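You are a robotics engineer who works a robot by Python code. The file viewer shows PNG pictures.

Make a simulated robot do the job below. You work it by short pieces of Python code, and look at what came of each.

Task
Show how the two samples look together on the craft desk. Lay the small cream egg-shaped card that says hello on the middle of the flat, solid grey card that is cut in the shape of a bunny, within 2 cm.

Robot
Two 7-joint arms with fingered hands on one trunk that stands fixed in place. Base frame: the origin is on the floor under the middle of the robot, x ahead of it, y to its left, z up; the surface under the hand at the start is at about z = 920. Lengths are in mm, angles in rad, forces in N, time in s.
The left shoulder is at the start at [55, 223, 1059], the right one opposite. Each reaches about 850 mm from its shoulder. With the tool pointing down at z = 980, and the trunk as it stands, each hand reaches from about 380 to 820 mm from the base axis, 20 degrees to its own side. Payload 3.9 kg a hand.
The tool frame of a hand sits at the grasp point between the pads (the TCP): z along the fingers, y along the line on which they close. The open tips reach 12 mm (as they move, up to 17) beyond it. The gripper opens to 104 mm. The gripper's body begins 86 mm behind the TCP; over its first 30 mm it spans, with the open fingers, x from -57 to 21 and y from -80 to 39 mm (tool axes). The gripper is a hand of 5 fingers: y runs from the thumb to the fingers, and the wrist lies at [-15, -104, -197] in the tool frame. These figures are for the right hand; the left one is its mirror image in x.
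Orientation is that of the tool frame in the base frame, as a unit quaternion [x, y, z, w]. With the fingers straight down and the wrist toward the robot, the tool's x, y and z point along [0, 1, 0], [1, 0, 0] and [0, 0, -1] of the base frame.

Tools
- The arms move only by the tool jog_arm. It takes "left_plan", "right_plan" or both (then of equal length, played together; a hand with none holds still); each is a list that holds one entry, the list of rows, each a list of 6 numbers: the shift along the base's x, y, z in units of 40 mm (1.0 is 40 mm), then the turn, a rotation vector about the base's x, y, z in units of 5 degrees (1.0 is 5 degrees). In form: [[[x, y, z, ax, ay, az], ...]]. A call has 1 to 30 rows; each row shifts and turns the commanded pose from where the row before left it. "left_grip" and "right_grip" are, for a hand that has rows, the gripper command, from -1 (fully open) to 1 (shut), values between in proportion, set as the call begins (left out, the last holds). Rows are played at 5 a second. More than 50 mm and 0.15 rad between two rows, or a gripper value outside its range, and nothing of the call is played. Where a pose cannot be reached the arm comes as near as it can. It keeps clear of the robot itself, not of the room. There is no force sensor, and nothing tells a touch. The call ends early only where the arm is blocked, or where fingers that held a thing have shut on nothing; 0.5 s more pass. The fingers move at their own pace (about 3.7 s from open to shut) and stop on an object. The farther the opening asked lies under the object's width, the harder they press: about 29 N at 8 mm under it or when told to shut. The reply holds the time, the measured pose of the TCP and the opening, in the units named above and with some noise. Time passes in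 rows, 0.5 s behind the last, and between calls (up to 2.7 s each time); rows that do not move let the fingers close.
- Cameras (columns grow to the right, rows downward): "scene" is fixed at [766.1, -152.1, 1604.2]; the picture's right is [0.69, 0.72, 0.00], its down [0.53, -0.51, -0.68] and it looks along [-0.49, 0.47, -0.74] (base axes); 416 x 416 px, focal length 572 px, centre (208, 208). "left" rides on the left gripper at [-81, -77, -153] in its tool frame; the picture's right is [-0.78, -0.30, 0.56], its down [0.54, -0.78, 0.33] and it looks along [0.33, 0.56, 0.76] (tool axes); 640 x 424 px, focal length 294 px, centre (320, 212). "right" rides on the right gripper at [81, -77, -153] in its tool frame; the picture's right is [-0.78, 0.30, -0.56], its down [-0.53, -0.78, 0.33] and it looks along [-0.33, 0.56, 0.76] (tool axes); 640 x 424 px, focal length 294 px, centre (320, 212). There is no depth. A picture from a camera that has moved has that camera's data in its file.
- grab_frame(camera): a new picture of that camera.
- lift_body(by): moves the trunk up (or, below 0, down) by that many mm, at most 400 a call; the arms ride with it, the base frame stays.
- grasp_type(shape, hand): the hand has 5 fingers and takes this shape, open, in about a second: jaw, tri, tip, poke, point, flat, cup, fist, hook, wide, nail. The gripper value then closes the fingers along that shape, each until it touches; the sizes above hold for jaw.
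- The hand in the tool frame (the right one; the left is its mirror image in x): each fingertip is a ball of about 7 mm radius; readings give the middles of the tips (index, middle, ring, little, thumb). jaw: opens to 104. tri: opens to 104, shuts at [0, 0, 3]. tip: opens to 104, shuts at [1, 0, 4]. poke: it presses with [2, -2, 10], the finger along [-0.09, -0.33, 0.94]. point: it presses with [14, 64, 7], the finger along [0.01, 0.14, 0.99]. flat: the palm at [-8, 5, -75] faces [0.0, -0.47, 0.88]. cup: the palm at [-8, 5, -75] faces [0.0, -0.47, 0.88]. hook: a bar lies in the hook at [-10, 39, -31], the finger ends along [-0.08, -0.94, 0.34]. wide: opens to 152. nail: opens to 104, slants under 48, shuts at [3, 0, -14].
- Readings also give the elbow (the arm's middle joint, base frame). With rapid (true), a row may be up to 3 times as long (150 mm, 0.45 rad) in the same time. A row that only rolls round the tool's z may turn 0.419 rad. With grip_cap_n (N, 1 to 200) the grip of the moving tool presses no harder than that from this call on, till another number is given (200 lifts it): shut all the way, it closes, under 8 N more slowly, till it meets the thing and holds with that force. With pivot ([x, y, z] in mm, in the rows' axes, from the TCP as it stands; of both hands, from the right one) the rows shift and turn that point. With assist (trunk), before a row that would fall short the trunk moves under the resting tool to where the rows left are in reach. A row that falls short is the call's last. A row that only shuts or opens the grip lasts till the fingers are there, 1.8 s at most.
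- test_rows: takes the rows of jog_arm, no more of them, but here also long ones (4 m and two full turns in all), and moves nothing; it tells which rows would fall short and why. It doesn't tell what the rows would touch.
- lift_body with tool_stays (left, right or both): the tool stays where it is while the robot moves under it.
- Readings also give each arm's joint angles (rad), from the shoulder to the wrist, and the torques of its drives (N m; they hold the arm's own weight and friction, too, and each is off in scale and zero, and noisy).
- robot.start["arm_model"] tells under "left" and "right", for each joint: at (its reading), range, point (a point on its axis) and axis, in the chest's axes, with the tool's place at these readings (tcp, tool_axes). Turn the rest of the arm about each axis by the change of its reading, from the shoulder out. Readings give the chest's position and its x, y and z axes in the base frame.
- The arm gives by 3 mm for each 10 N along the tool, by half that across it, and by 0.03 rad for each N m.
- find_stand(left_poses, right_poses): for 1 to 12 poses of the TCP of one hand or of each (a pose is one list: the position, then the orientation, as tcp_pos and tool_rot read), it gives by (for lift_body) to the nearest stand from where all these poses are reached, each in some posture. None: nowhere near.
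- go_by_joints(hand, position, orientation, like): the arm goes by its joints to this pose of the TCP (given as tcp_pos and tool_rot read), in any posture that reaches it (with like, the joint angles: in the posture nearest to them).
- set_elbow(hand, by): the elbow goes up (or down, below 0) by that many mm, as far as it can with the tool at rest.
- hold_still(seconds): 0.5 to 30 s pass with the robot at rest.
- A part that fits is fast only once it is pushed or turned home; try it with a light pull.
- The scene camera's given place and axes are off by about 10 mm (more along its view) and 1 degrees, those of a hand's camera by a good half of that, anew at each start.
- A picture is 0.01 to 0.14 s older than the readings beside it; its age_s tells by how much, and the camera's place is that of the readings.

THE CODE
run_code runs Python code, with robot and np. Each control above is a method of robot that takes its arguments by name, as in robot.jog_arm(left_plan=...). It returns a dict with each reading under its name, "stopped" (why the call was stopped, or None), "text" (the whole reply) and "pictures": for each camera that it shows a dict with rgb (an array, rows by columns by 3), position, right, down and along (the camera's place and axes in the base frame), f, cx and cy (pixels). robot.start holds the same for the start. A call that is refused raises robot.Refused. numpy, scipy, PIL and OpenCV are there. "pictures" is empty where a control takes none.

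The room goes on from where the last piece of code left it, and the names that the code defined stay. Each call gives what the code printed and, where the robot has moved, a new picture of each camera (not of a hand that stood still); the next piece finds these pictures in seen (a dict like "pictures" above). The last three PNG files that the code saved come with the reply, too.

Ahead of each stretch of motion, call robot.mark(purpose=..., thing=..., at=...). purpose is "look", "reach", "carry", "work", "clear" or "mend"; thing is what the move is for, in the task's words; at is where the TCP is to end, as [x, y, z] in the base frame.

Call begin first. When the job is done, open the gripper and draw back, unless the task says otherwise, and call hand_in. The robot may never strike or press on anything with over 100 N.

Request:
begin()

```text
The code runs in /workdir/runs/start0.
time: 0.0
left_tcp_pos: [349.8, 326.1, 1180.7]
left_tool_rot: [0.708, 0.707, -0.001, 0.0]
left_finger_gap: 103.4
left_shape: jaw
left_fingertips: [[-6.3, 57.9, 2.6], [10.3, 59.2, 4.4], [28.3, 59.7, -1.0], [42.0, 57.4, -18.9], [-0.3, -58.7, 1.6]]
left_joint angles: [0.431, 2.143, 0.517, 1.941, 2.094, -1.454, 0.592]
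left_joint torques: [3.74, 8.61, 4.25, -4.17, -0.36, 0.7, 0.09]
left_elbow: [21.9, 495.3, 1240.2]
right_tcp_pos: [587.1, -27.3, 1120.2]
right_tool_rot: [0.707, 0.707, -0.001, 0.001]
right_finger_gap: 103.8
right_shape: jaw
right_fingertips: [[6.1, 58.1, 3.8], [-11.0, 58.8, 4.3], [-28.2, 58.4, -0.2], [-42.5, 56.7, -19.5], [0.5, -60.1, 1.5]]
right_joint angles: [2.065, 0.227, -1.223, 1.274, -1.943, 1.733, -2.178]
right_joint torques: [16.98, -0.07, 6.25, 0.16, -0.58, -0.45, -0.03]
right_elbow: [356.5, -276.9, 1172.9]
trunk travel left (down, up): [-182.0, 209.0]
chest position: [16.3, 2.0, 1064.8]
chest axes: [[0.9875, -0.0004, -0.1574], [0.0002, 1.0, -0.0015], [0.1574, 0.0014, 0.9875]]
at 0 s; pictures: scene, right, left
```

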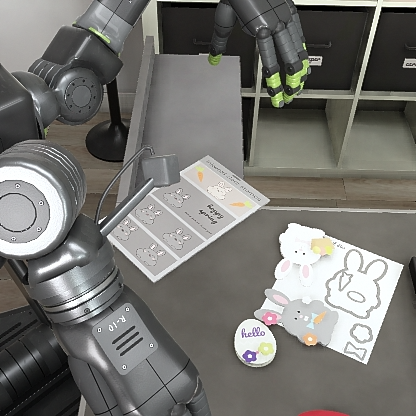

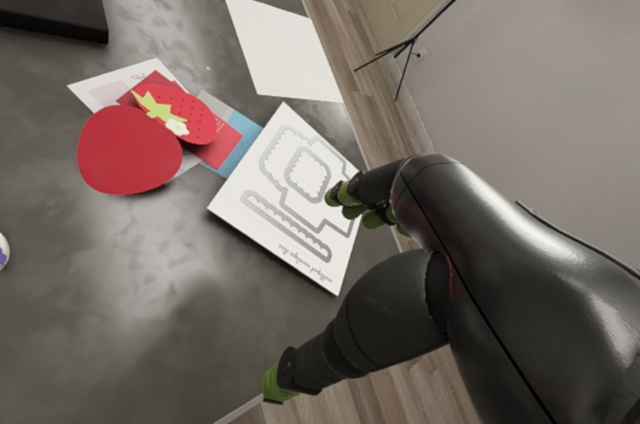

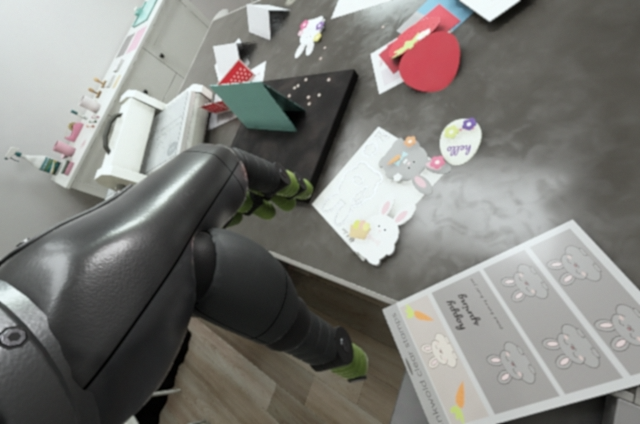

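```python
from PIL import Image
import cv2
P=robot.start['pictures']
for k,v in P.items():
    print(k,{a:(b if a!='rgb' else b.shape) for a,b in v.items()})
def crop(p,box,s,name):
    im=Image.fromarray(np.asarray(p['rgb']).astype(np.uint8)).crop(box)
    im=im.resize((im.width*s,im.height*s),Image.BICUBIC); im.save(name)
crop(P['scene'],(220,210,416,390),5,'a.png')
crop(P['left'],(300,90,500,280),5,'b.png')
print(robot.start.keys())
print(robot.start['arm_model'])
```

```text
scene {'position': array([ 766.1, -152.1, 1604.2]), 'right': array([0.6942, 0.7197, 0.    ]), 'down': array([ 0.5297, -0.511 , -0.677 ]), 'along': array([-0.4873,  0.47  , -0.736 ]), 'f': 571.5, 'cx': 208.0, 'cy': 208.0, 'age_s': 0.067, 'rgb': (416, 416, 3)}
right {'position': array([ 510.2,   54.9, 1270.8]), 'right': array([ 0.2964, -0.7757,  0.5572]), 'down': array([-0.7772, -0.535 , -0.3314]), 'along': array([ 0.5551, -0.3348, -0.7614]), 'f': 294.3, 'cx': 320.0, 'cy': 212.0, 'age_s': 0.028, 'rgb': (424, 640, 3)}
left {'position': array([ 274.8,  244.1, 1331.8]), 'right': array([-0.2962, -0.7767, -0.5559]), 'down': array([-0.7772,  0.5344, -0.3325]), 'along': array([ 0.5553,  0.3336, -0.7618]), 'f': 294.3, 'cx': 320.0, 'cy': 212.0, 'age_s': 0.043, 'rgb': (424, 640, 3)}
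dict_keys(['stopped', 'text', 'time', 'left_tcp_pos', 'left_tool_rot', 'left_finger_gap', 'left_shape', 'left_fingertips', 'left_joint angles', 'left_joint torques', 'left_elbow', 'right_tcp_pos', 'right_tool_rot', 'right_finger_gap', 'right_shape', 'right_fingertips', 'right_joint angles', 'right_joint torques', 'right_elbow', 'trunk travel left (down, up)', 'chest position', 'chest axes', 'pictures', 'arm_model'])
{'left': {'at': [0.43057, 2.14396, 0.51627, 1.94116, 2.09387, -1.45316, 0.59097], 'range': [[-1.15192, 2.96706], [-0.40143, 2.56563], [-2.56563, 2.56563], [0.03491, 2.51327], [-2.86234, 2.86234], [-2.00713, 2.00713], [-3.00197, 3.00197]], 'point': [[38.7, 152.0, 0.7], [38.6, 221.5, 0.8], [16.3, 304.0, 49.3], [-23.4, 491.1, 177.4], [40.3, 451.2, 241.4], [175.4, 337.2, 346.5], [215.0, 337.3, 308.4]], 'axis': [[0.0002, -1.0, -0.0015], [0.9082, -0.0004, 0.4185], [0.2271, -0.8394, -0.4937], [0.754, 0.4724, -0.4564], [-0.6568, 0.5542, -0.5113], [-0.3866, -0.8297, -0.4028], [-0.72, -0.0014, 0.6939]], 'slides': [False, False, False, False, False, False, False], 'tcp': [309.6, 322.6, 168.2], 'tool_axes': [[-0.0001, 1.0, 0.0019], [0.9875, -0.0002, 0.1574], [0.1574, 0.0019, -0.9875]]}, 'right': {'at': [2.06472, 0.22724, -1.22295, 1.27409, -1.94273, 1.73381, -2.17817], 'range': [[-1.15192, 2.96706], [-0.40143, 2.56563], [-2.56563, 2.56563], [0.03491, 2.51327], [-2.86234, 2.86234], [-2.00713, 2.00713], [-3.00197, 3.00197]], 'point': [[38.7, -155.1, 0.3], [38.7, -224.6, 0.1], [123.0, -246.8, 45.6], [320.1, -280.3, 159.7], [362.9, -211.6, 216.5], [419.2, -45.2, 323.3], [458.8, -45.1, 285.1]], 'axis': [[0.0002, -1.0, -0.0015], [0.475, 0.0014, -0.88], [0.8574, -0.2258, 0.4625], [-0.5141, -0.3333, 0.7903], [0.2739, 0.8094, 0.5195], [-0.5704, 0.5716, -0.5898], [0.7196, 0.0016,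 -0.6944]], 'slides': [False, False, False, False, False, False, False], 'tcp': [553.3, -29.8, 144.9], 'tool_axes': [[-0.0004, 1.0, 0.0019], [0.9876, 0.0001, 0.1568], [0.1568, 0.0019, -0.9876]]}}
at 0 s; pictures: a.png, b.png
```

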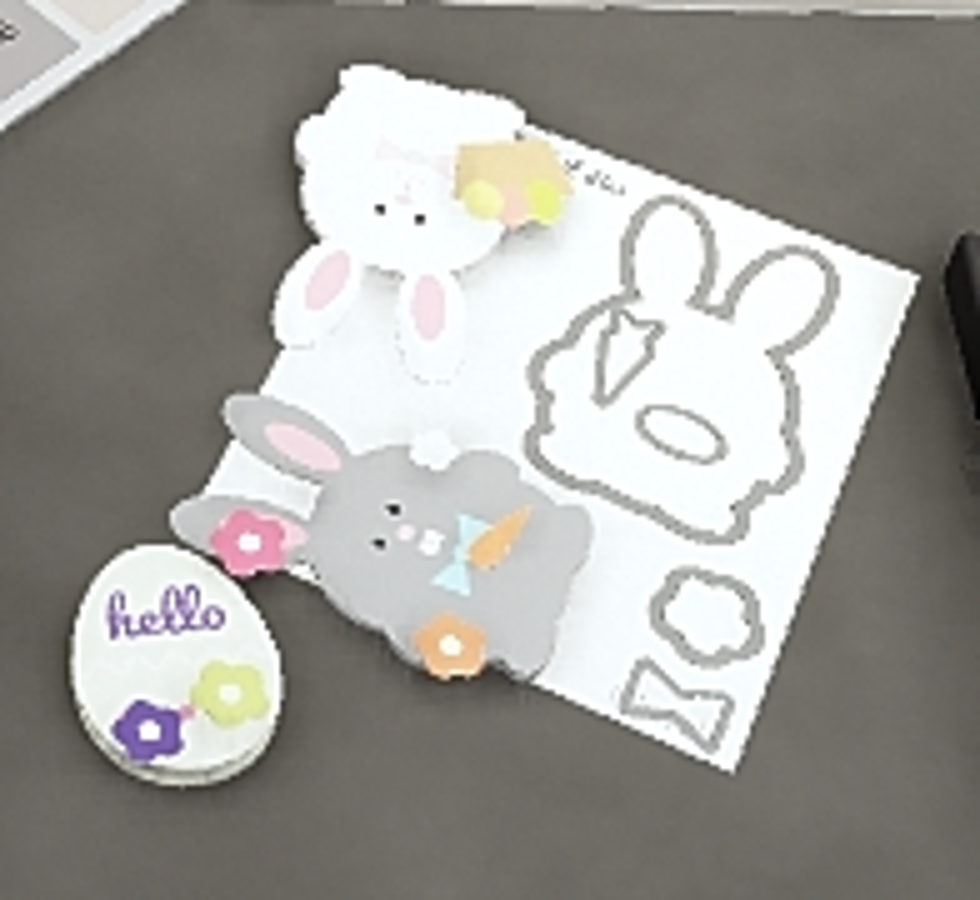

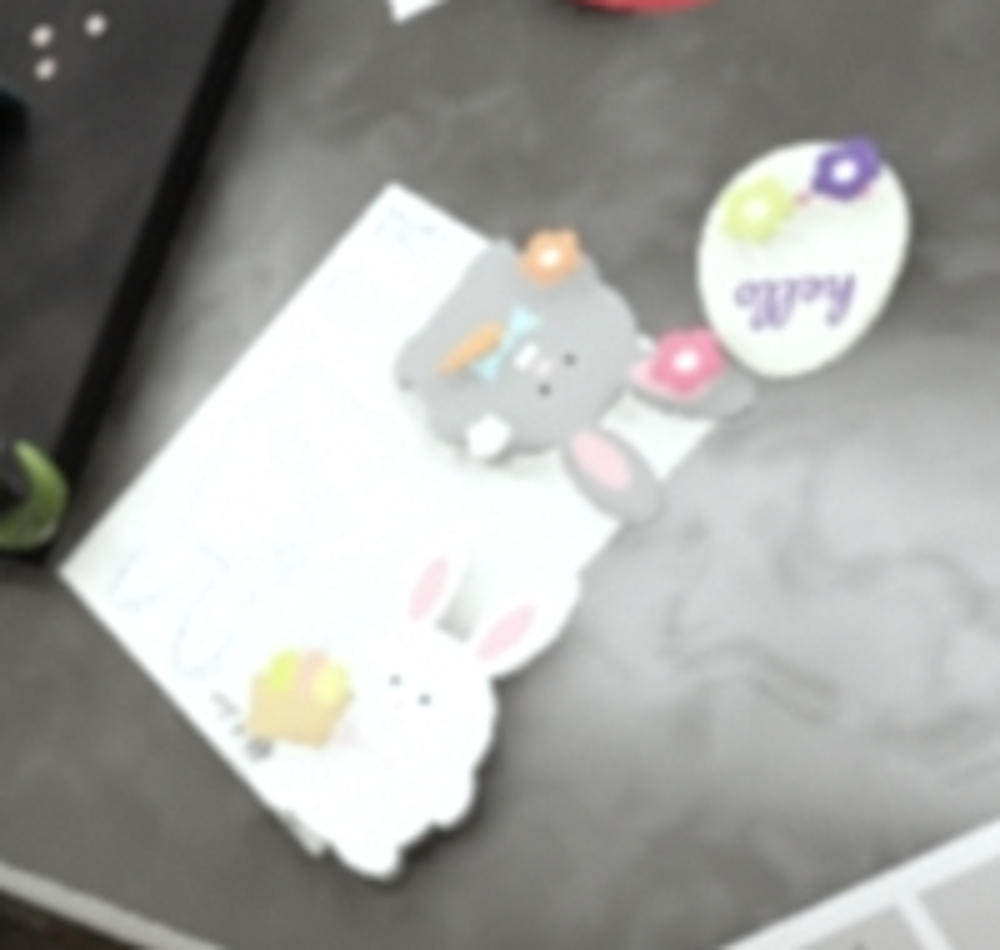

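```python
np.set_printoptions(precision=1,suppress=True)
def ray(p,u,v):
    d=np.array(p['along'])+np.array(p['right'])*(u-p['cx'])/p['f']+np.array(p['down'])*(v-p['cy'])/p['f']
    return np.array(p['position'],float),d/np.linalg.norm(d)
def onz(p,u,v,z):
    o,d=ray(p,u,v); return o+d*(z-o[2])/d[2]
def proj(p,X):
    r=np.array(X,float)-p['position']; w=r@p['along']
    return np.array([p['cx']+p['f']*(r@p['right'])/w,p['cy']+p['f']*(r@p['down'])/w]).T
def tri(rs):
    A=np.zeros((3,3));b=np.zeros(3)
    for o,d in rs:
        M=np.eye(3)-np.outer(d,d);A+=M;b+=M@o
    X=np.linalg.solve(A,b)
    return X,[round(float(np.linalg.norm(np.cross(X-o,d))),1) for o,d in rs]
S=lambda u,v:(220+u/5,210+v/5)
L=lambda u,v:(300+u/5,90+v/5)
F={'purple':((149,731),(845,171)),'green':((229,693),(757,209)),'pink':((249,541),(685,361)),'orange':((450,645),(550,257)),'eye1':((393,510),(545,389)),'eye2':((380,543),(570,358)),'c1':((735,772),(393,183)),'c2':((920,275),(60,570)),'we1':((380,209),(424,699)),'we2':((420,218),(394,681))}
for k,(a,b) in F.items():
    print(k,*tri([ray(P['scene'],*S(*a)),ray(P['left'],*L(*b))]),onz(P['scene'],*S(*a),925),onz(P['left'],*L(*b),925))
print('egg outline')
for a in [(145,543),(72,660),(283,680),(190,770),(190,787),(95,575),(235,585)]:
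    print(onz(P['scene'],*S(*a),925))
for a in [(780,378),(698,265),(910,220),(830,141)]:
    print(onz(P['left'],*L(*a),925))
print(onz(P['right'],8,250,925),onz(P['right'],4,258,928))
crop(P['scene'],(225,310,295,380),14,'a.png')
crop(P['right'],(0,210,70,290),10,'b.png')
crop(P['scene'],(0,0,416,416),2,'c.png')
```

```text
purple [545.9 144.6 924. ] [6.2, 6.2] [543.2 138.6 925. ] [549.4 149.7 925. ]
green [552.6 168.5 923.3] [6.4, 6.4] [550.3 161.8 925. ] [555.7 173.8 925. ]
pink [523.8 209.5 919.3] [6.7, 6.7] [523.  200.1 925. ] [524.6 215.3 925. ]
orange [583.3 223.2 921.9] [6.7, 6.7] [581.7 214.7 925. ] [585.7 228.8 925. ]
eye1 [544.2 247.1 917.9] [6.8, 6.8] [544.1 236.1 925. ] [544.1 252.6 925. ]
eye2 [548.7 235.8 918.2] [6.6, 6.6] [548.4 225.4 925. ] [548.5 241.3 925. ]
c1 [656.8 251.4 915.5] [6.6, 6.6] [656.1 238.9 925. ] [653.2 256.6 925. ]
c2 [598.9 428.  915.7] [7.7, 7.7] [600.1 410.7 925. ] [597.1 431.7 925. ]
we1 [472.5 326.5 919.3] [7.2, 7.2] [473.2 314.8 925. ] [474.1 331.8 925. ]
we2 [483.2 332.4 919.5] [7.0, 7.0] [483.7 320.9 925. ] [484.7 337.6 925. ]
egg outline
[503.7 179.1 925. ]
[514.8 139.  925. ]
[557.6 174.9 925. ]
[558.1 138.1 925. ]
[561.3 134.6 925. ]
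[501.1 162.  925. ]
[529.6 187.  925. ]
[502.5 198.  925. ]
[550.8 196.1 925. ]
[523.2 146.3 925. ]
[561.3 147.1 925. ]
[545.  158.6 925. ] [538.2 155.6 928. ]
at 0 s; pictures: a.png, b.png, c.png
```

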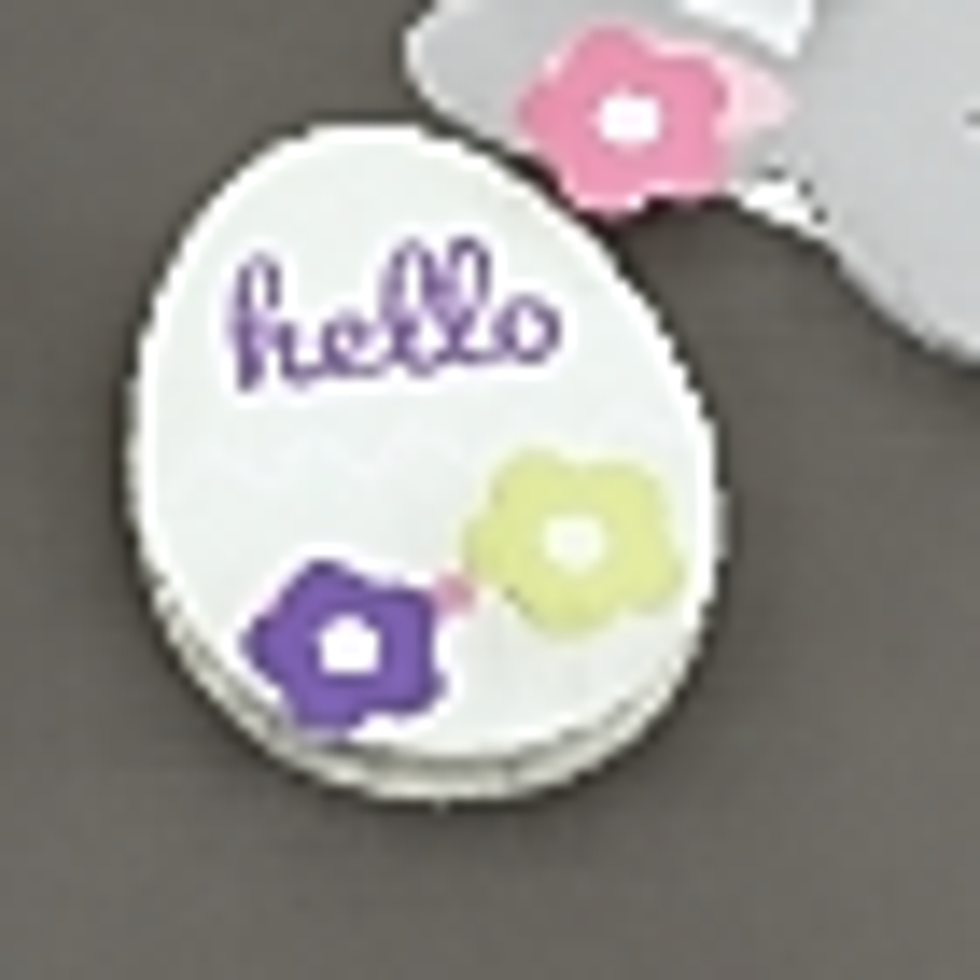

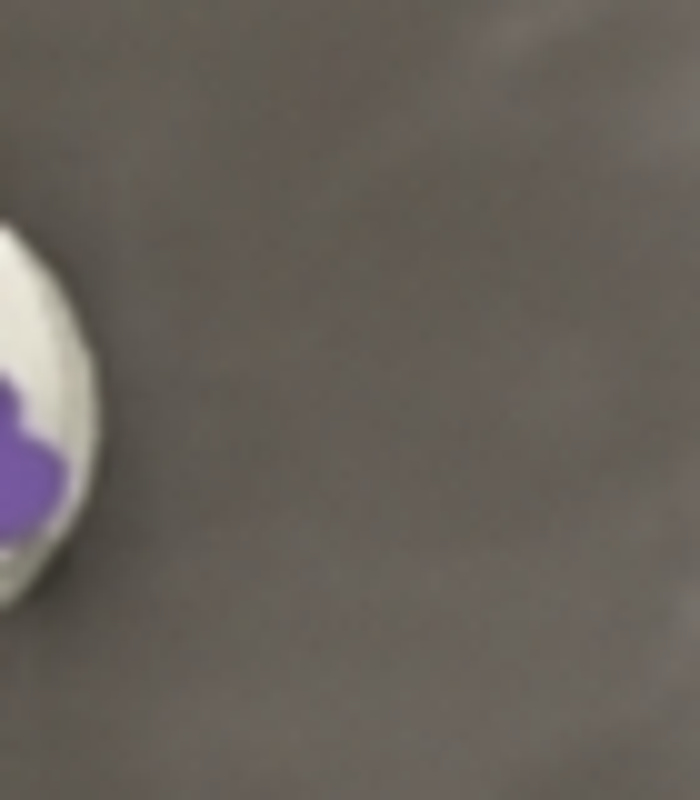

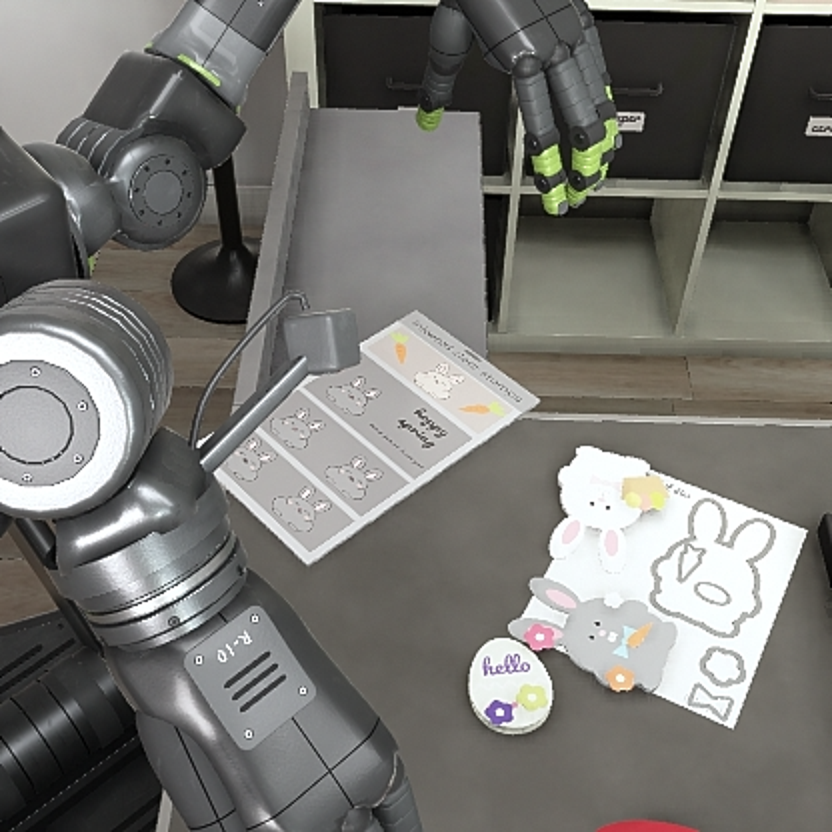

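```python
from scipy.spatial.transform import Rotation as R
def top(p,z,x0=470,x1=650,y0=110,y1=310,s=5,name=None,grid=True):
    # picture: columns = +x, rows = -y
    xs=x0+(np.arange((x1-x0)*s)+.5)/s; ys=y1-(np.arange((y1-y0)*s)+.5)/s
    X,Y=np.meshgrid(xs,ys); pts=np.stack([X,Y,np.full_like(X,z)],-1).reshape(-1,3)
    uv=proj(p,pts).reshape(X.shape+(2,)).astype(np.float32)-.5
    im=cv2.remap(np.asarray(p['rgb']).astype(np.uint8),uv[...,0],uv[...,1],cv2.INTER_CUBIC)
    if grid:
        for x in range((x0//20+1)*20,x1,20):
            cv2.line(im,((x-x0)*s,0),((x-x0)*s,im.shape[0]),(0,160,255),1);cv2.putText(im,str(x),((x-x0)*s+2,12),0,.45,(255,0,0),1)
        for y in range((y0//20+1)*20,y1,20):
            cv2.line(im,(0,(y1-y)*s),(im.shape[1],(y1-y)*s),(0,160,255),1);cv2.putText(im,str(y),(2,(y1-y)*s-2),0,.45,(255,0,0),1)
    if name: Image.fromarray(im).save(name)
    return im
top(P['scene'],925,name='a.png');top(P['left'],925,name='b.png')
R0=R.from_matrix(np.array([[0,1,0],[1,0,0],[0,0,-1]]).T)
def ori(yaw): return R.from_euler('z',yaw,degrees=True)*R0
def rows_to(p0,r0,p1,r1,n,ease=True):
    t=np.linspace(0,1,n+1)
    if ease: t=0.5*t+0.5*(3*t**2-2*t**3)
    d=np.r_[(np.array(p1,float)-p0)/40,(r1*r0.inv()).as_rotvec(degrees=True)/5]
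    return [list(map(float,d*w)) for w in np.diff(t)]
p0=np.array(robot.start['right_tcp_pos']);r0=R.from_quat(robot.start['right_tool_rot'])
rows=rows_to(p0,r0,[535,168,1010],ori(50),10)+rows_to([535,168,1010],ori(50),[535,168,937],ori(50),3)+rows_to([535,168,937],ori(50),[560,245,960],ori(50),3)
print(robot.test_rows(right_plan=[rows])['text'])
```

```text
every row is in reach
right fingertips at the last pose, as now bent (base frame): [[591.0, 293.0, 957.0], [605.0, 283.0, 956.0], [618.0, 272.0, 960.0], [628.0, 261.0, 979.0], [521.0, 199.0, 958.0]]
at 0 s; pictures: scene, a.png, b.png
```

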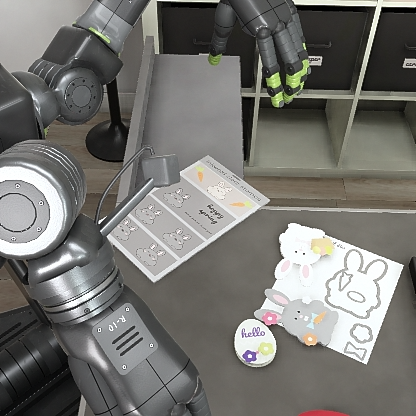

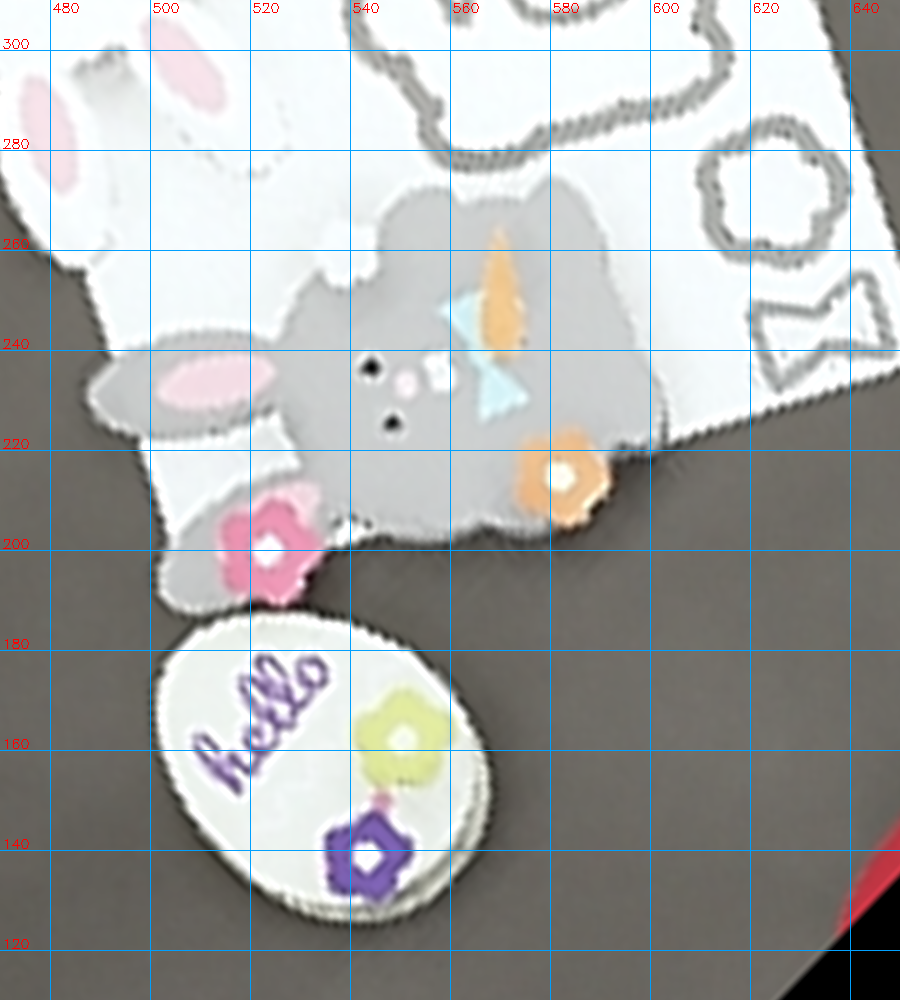

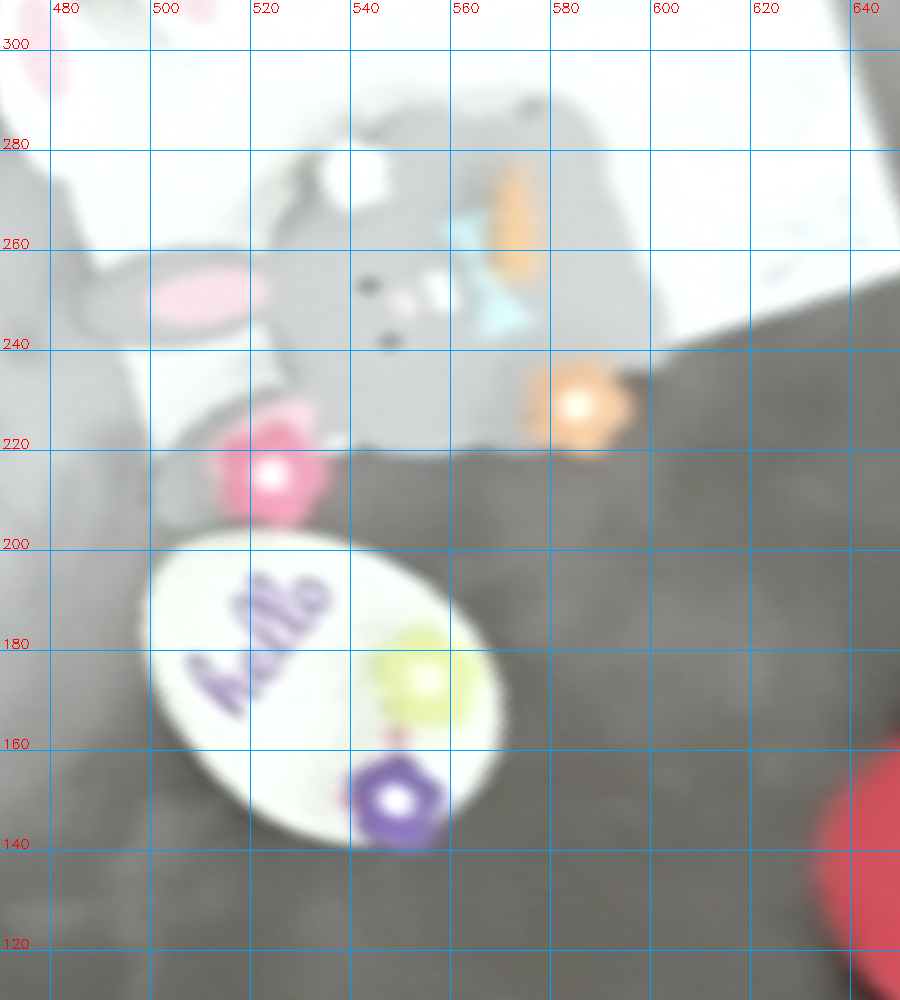

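```python
robot.mark(purpose="reach",thing="small cream egg-shaped card that says hello",at=[535,168,938])
r=robot.grasp_type(shape='tri',hand='right')
print(r['right_fingertips'],r['right_finger_gap'],r['right_tcp_pos'])
cp=np.array([587.1,-27.3,1120.2]);cr=R0
log=[]
def go(p,rot,n,grip=None,**kw):
    global cp,cr
    rows=rows_to(cp,cr,p,rot,n)
    a=dict(right_plan=[rows],**kw)
    if grip is not None:a['right_grip']=grip
    r=robot.jog_arm(**a); cp=np.array(p,float);cr=rot
    log.append(r); show(r); return r
def show(r):
    for k in ['stopped','time','right_tcp_pos','right_tool_rot','right_finger_gap','right_fingertips','right_joint torques','right_joint angles']: print(k,np.array(r[k]).tolist())
G=lambda w:1-2*w/104
r=go([533,166,1015],ori(48),10,grip=G(72))
```

```text
[[7.8, 58.1, 1.9], [-9.4, 58.6, 3.6], [-24.8, -7.8, -49.9], [-36.5, -8.6, -56.8], [0.5, -60.1, 1.5]] 102.3 [586.9, -27.5, 1120.0]
stopped None
time 4.2
right_tcp_pos [530.2, 165.2, 1014.5]
right_tool_rot [0.36, 0.933, -0.001, -0.002]
right_finger_gap 72.3
right_fingertips [[7.7, 43.2, 3.7], [-9.3, 42.8, 3.0], [-25.1, -6.9, -56.2], [-36.9, -8.3, -62.1], [0.0, -43.7, 3.8]]
right_joint torques [17.03, 0.84, 7.22, 0.89, -0.29, -0.65, 0.04]
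right_joint angles [1.883, -0.028, -1.269, 1.244, -1.798, 1.319, -2.679]
at 4 s; pictures: scene, right
```

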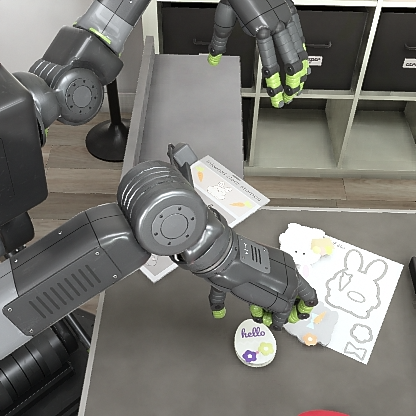

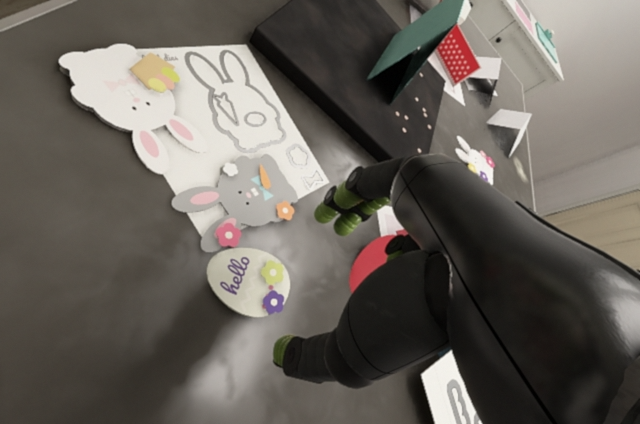

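```python
H1=dict(seen); print(r['text'])
p=H1['right']; print({a:b for a,b in p.items() if a!='rgb'})
crop(p,(160,140,380,380),5,'a.png')
top(p,928,name='b.png')
crop(H1['scene'],(195,270,345,390),7,'c.png')
def tipsW(r):
    return np.array(r['right_tcp_pos'])+R.from_quat(r['right_tool_rot']).apply(np.array(r['right_fingertips']))
T=tipsW(r);print(T)
print((proj(p,T)-[160,140])*5)
print((proj(H1['scene'],T)-[195,270])*7)
```

```text
time: 4.2
left_tcp_pos: [349.6, 325.8, 1180.5]
left_tool_rot: [0.708, 0.707, -0.001, 0.0]
left_finger_gap: 103.4
left_shape: jaw
left_fingertips: [[-6.3, 57.9, 2.6], [10.3, 59.2, 4.4], [28.3, 59.7, -1.0], [42.0, 57.4, -18.9], [-0.3, -58.7, 1.6]]
left_joint angles: [0.431, 2.147, 0.518, 1.941, 2.098, -1.454, 0.592]
left_joint torques: [3.57, 8.68, 4.2, -4.18, -0.36, 0.73, 0.08]
left_elbow: [20.7, 493.7, 1241.9]
right_tcp_pos: [530.2, 165.2, 1014.5]
right_tool_rot: [0.36, 0.933, -0.001, -0.002]
right_finger_gap: 72.3
right_shape: tri
right_fingertips: [[7.7, 43.2, 3.7], [-9.3, 42.8, 3.0], [-25.1, -6.9, -56.2], [-36.9, -8.3, -62.1], [0.0, -43.7, 3.8]]
right_joint angles: [1.883, -0.028, -1.269, 1.244, -1.798, 1.319, -2.679]
right_joint torques: [17.03, 0.84, 7.22, 0.89, -0.29, -0.65, 0.04]
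right_elbow: [380.1, -195.7, 1113.3]
right joints allow a turn about the tool's z of: [1.222, -0.175]
trunk travel left (down, up): [-182.0, 209.0]
chest position: [16.7, 1.9, 1063.4]
chest axes: [[0.9874, -0.0003, -0.1584], [0.0, 1.0, -0.0021], [0.1584, 0.002, 0.9874]]
{'position': array([ 419.7,  162.8, 1165.9]), 'right': array([ 0.8, -0.3,  0.6]), 'down': array([-0.1, -0.9, -0.3]), 'along': array([ 0.6,  0.2, -0.8]), 'f': 294.3, 'cx': 320.0, 'cy': 212.0, 'age_s': 0.023}
[[ 553.5  202.4 1010.7]
 [ 565.8  190.7 1011.3]
 [ 544.4  143.3 1070.6]
 [ 552.2  134.3 1076.5]
 [ 500.8  132.8 1010.8]]
[[ 841.1  341.1]
 [ 933.   404.6]
 [1302.4  700.7]
 [1429.3  758.9]
 [ 675.   983.3]]
[[699.4 177.4]
 [710.6 257.5]
 [458.  146.9]
 [458.7 188.6]
 [210.5 226.7]]
at 4 s; pictures: a.png, b.png, c.png
```

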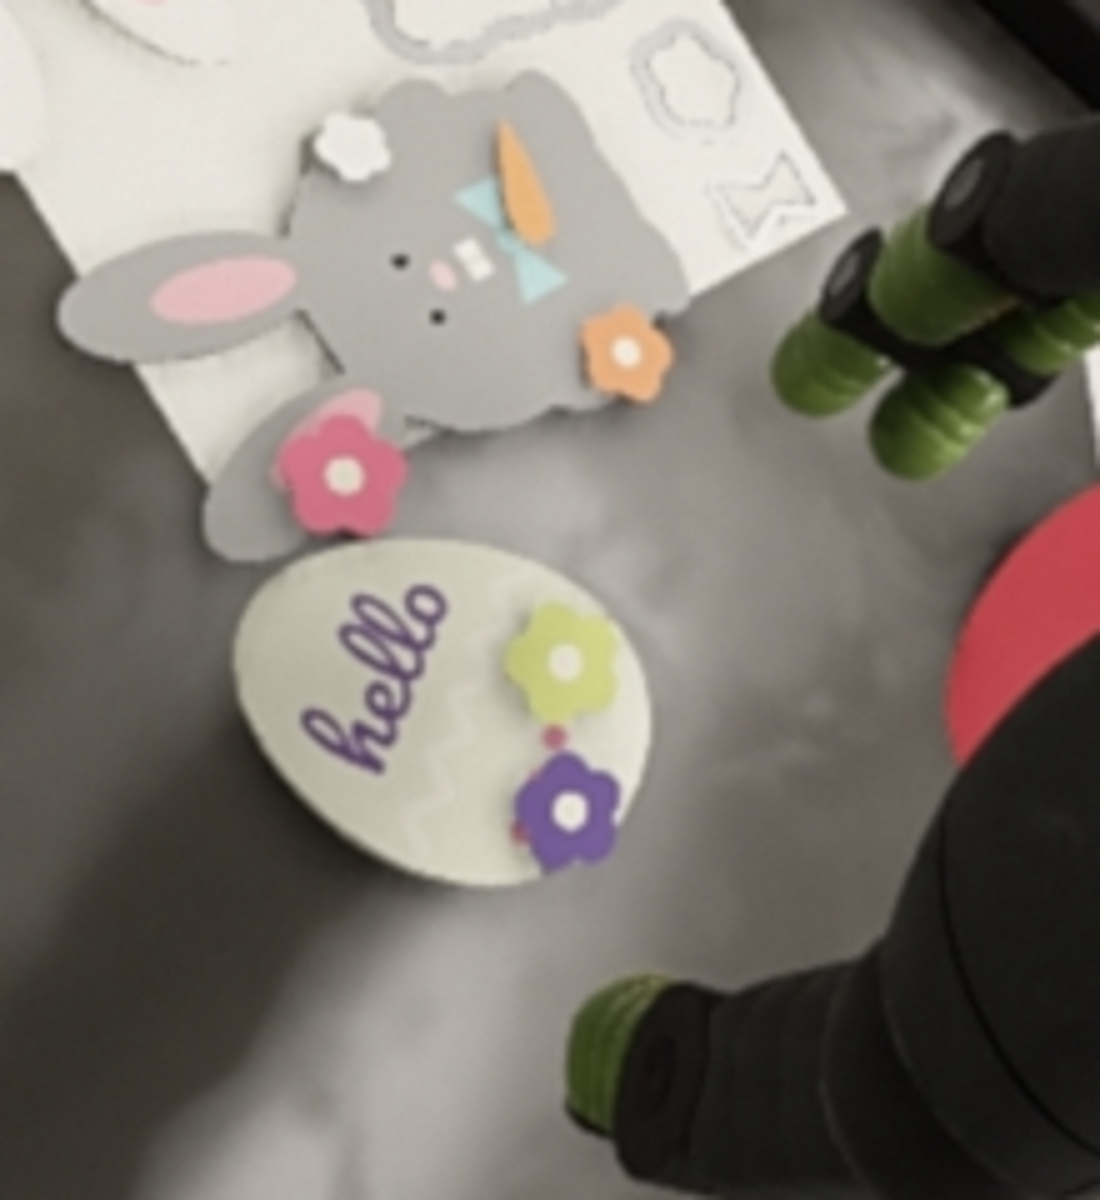

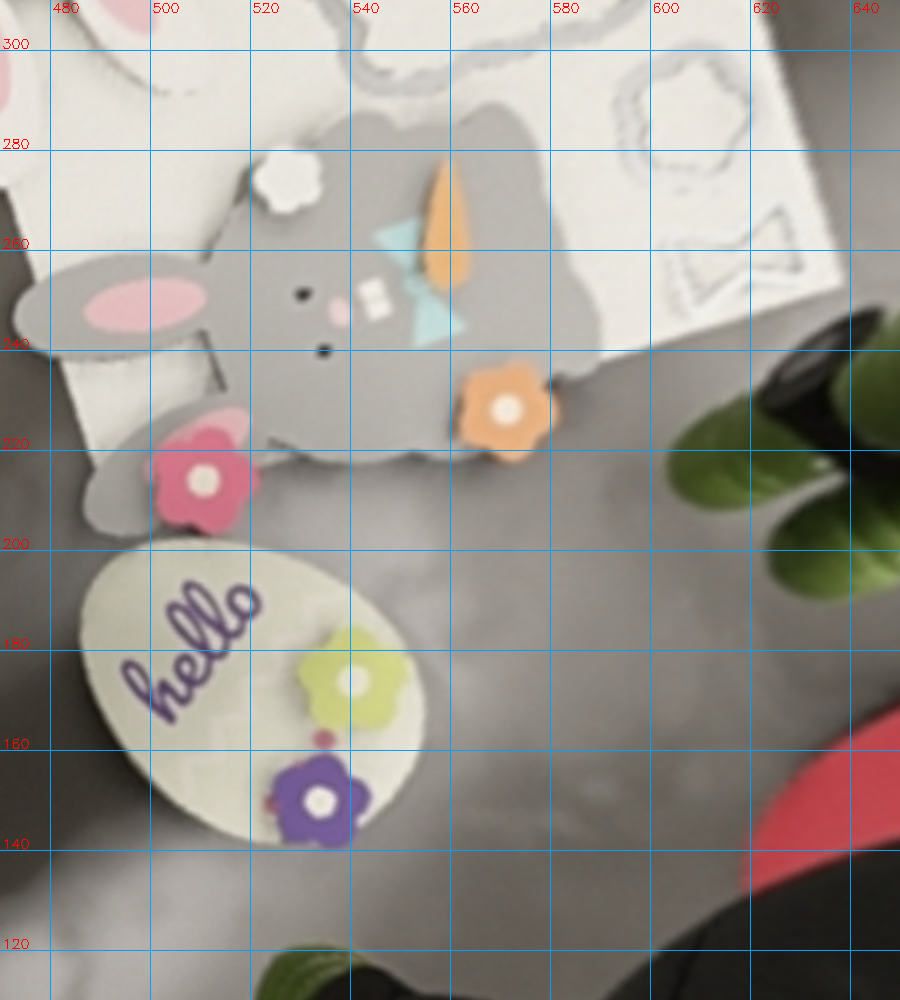

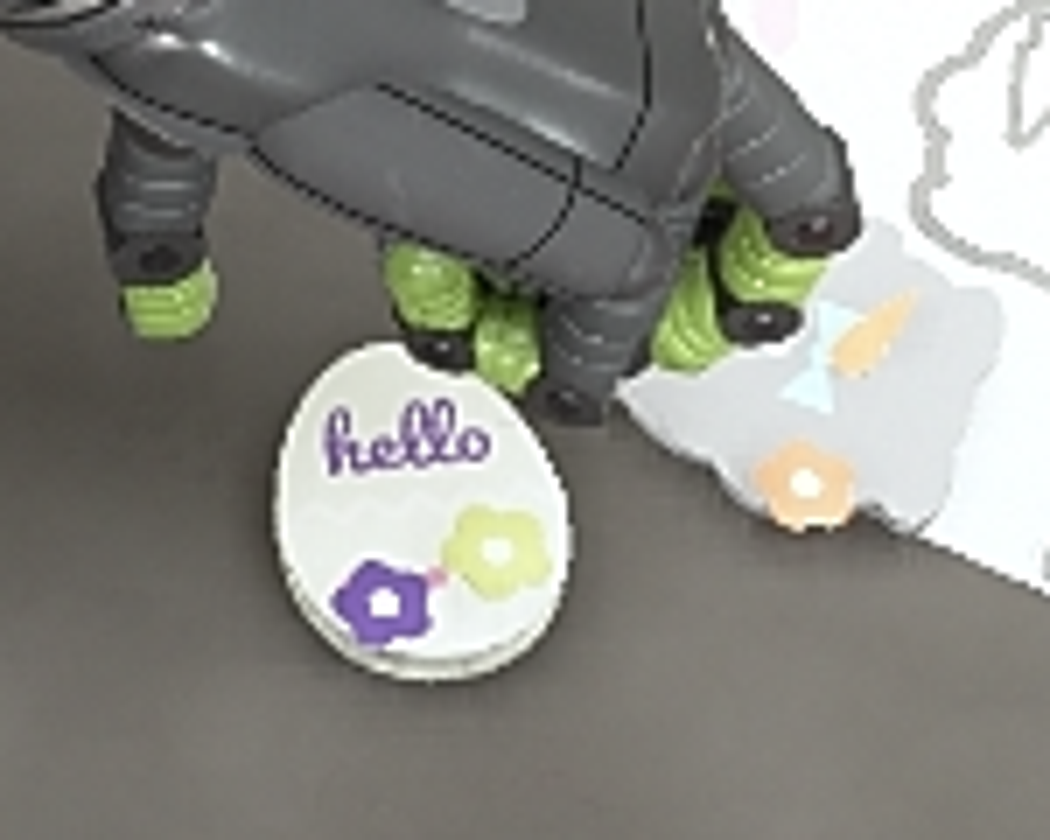

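```python
crop(P['right'],(0,20,300,260),4,'a.png')
crop(P['left'],(260,0,540,140),4,'b.png')
crop(H1['right'],(40,0,460,240),3,'c.png')
```

```text
at 4 s; pictures: a.png, b.png, c.png
```

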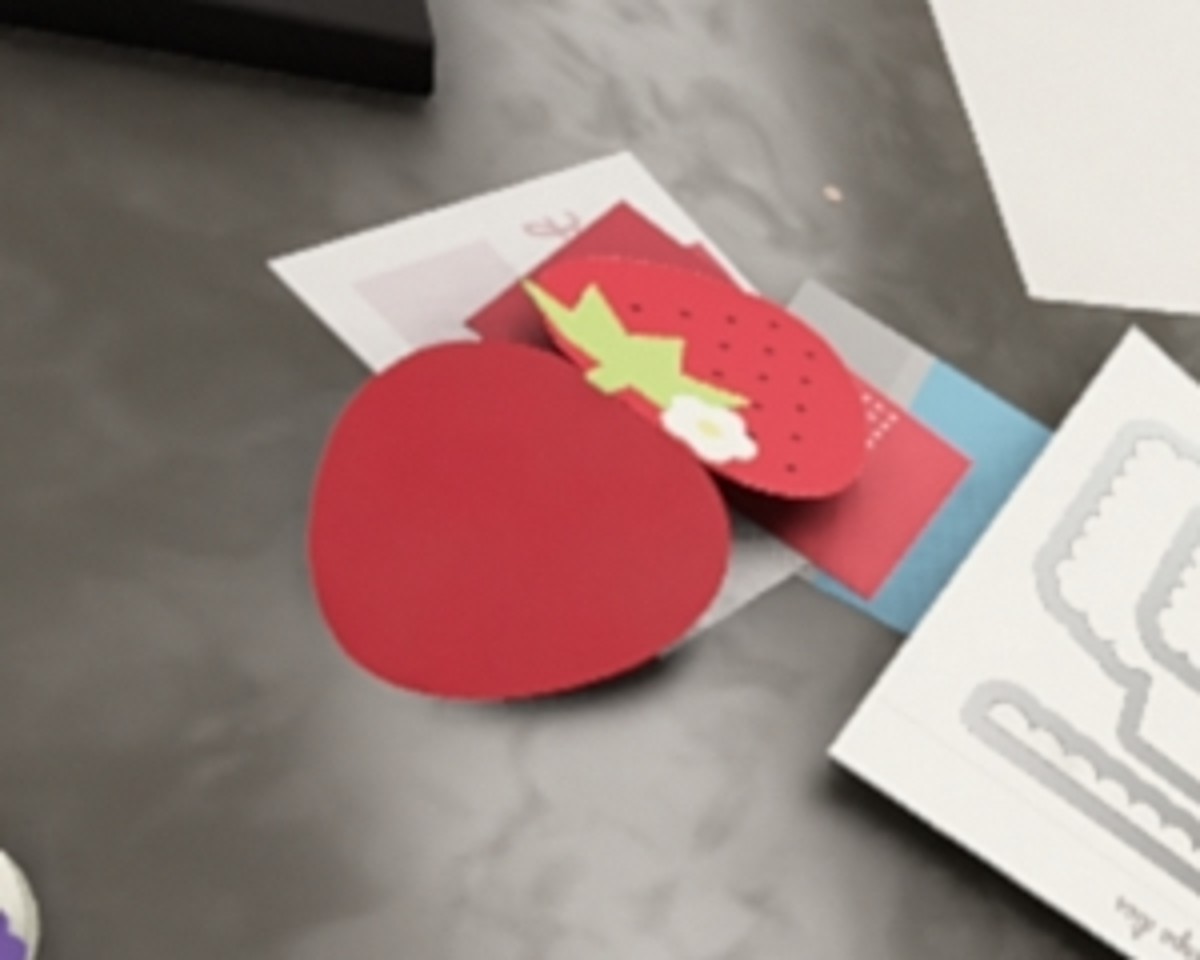

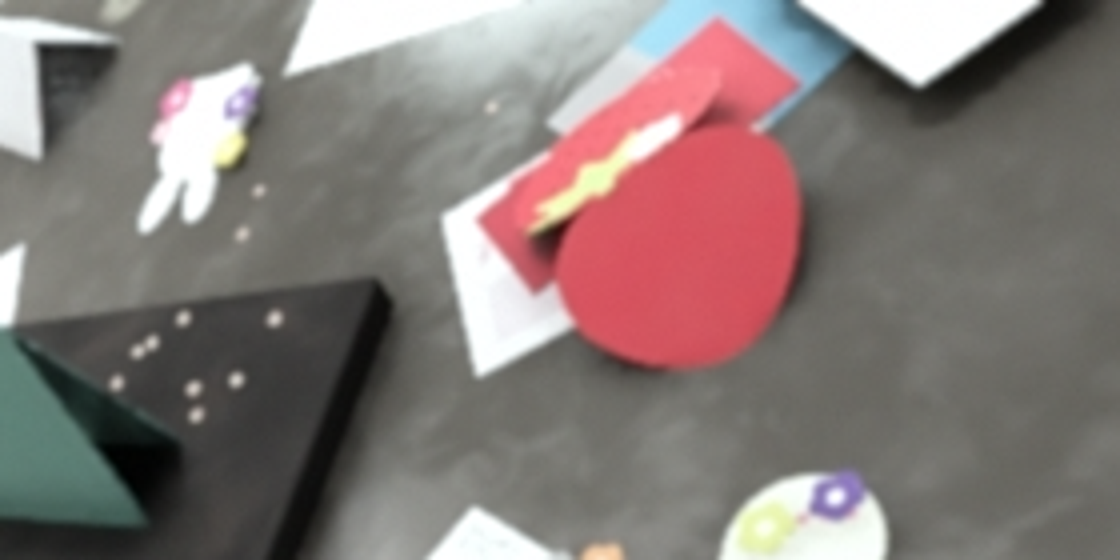

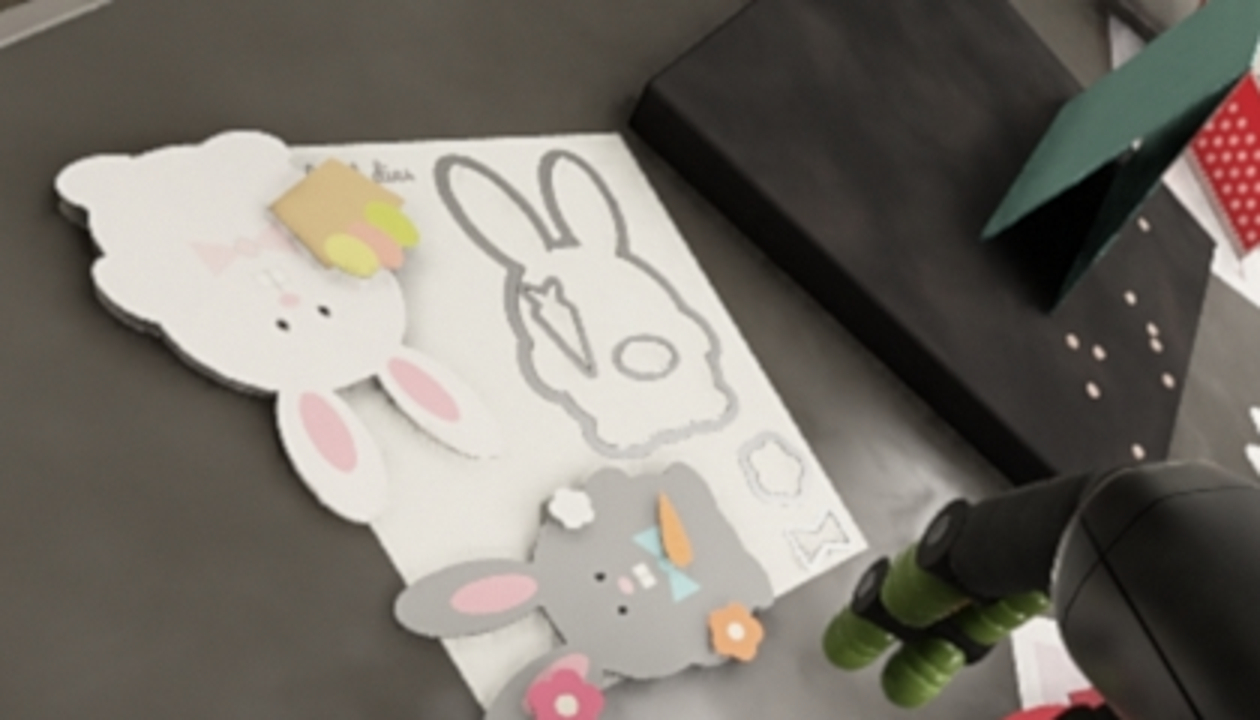

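```python
s=robot.start
TL=np.array(s['left_tcp_pos'])+R.from_quat(s['left_tool_rot']).apply(np.array(s['left_fingertips']))
crop(P['scene'],(195,30,325,120),8,'a.png'); print((proj(P['scene'],TL)-[195,30])*8)
crop(P['left'],(220,150,400,400),4,'b.png'); print((proj(P['left'],TL)-[220,150])*4)
crop(P['right'],(240,160,420,420),4,'c.png'); print((proj(P['right'],tipsW(s))-[240,160])*4)
```

```text
[[688.4 506.9]
 [763.3 476.1]
 [843.7 402.3]
 [902.5 264.8]
 [188.8 186.5]]
[[331.3 184.1]
 [269.2 230.7]
 [181.2 269.5]
 [ 62.  287.7]
 [527.2 878.9]]
[[390.3 137.6]
 [457.6 185.6]
 [538.2 227.4]
 [665.6 242.2]
 [193.4 833.8]]
at 4 s; pictures: a.png, b.png, c.png
```

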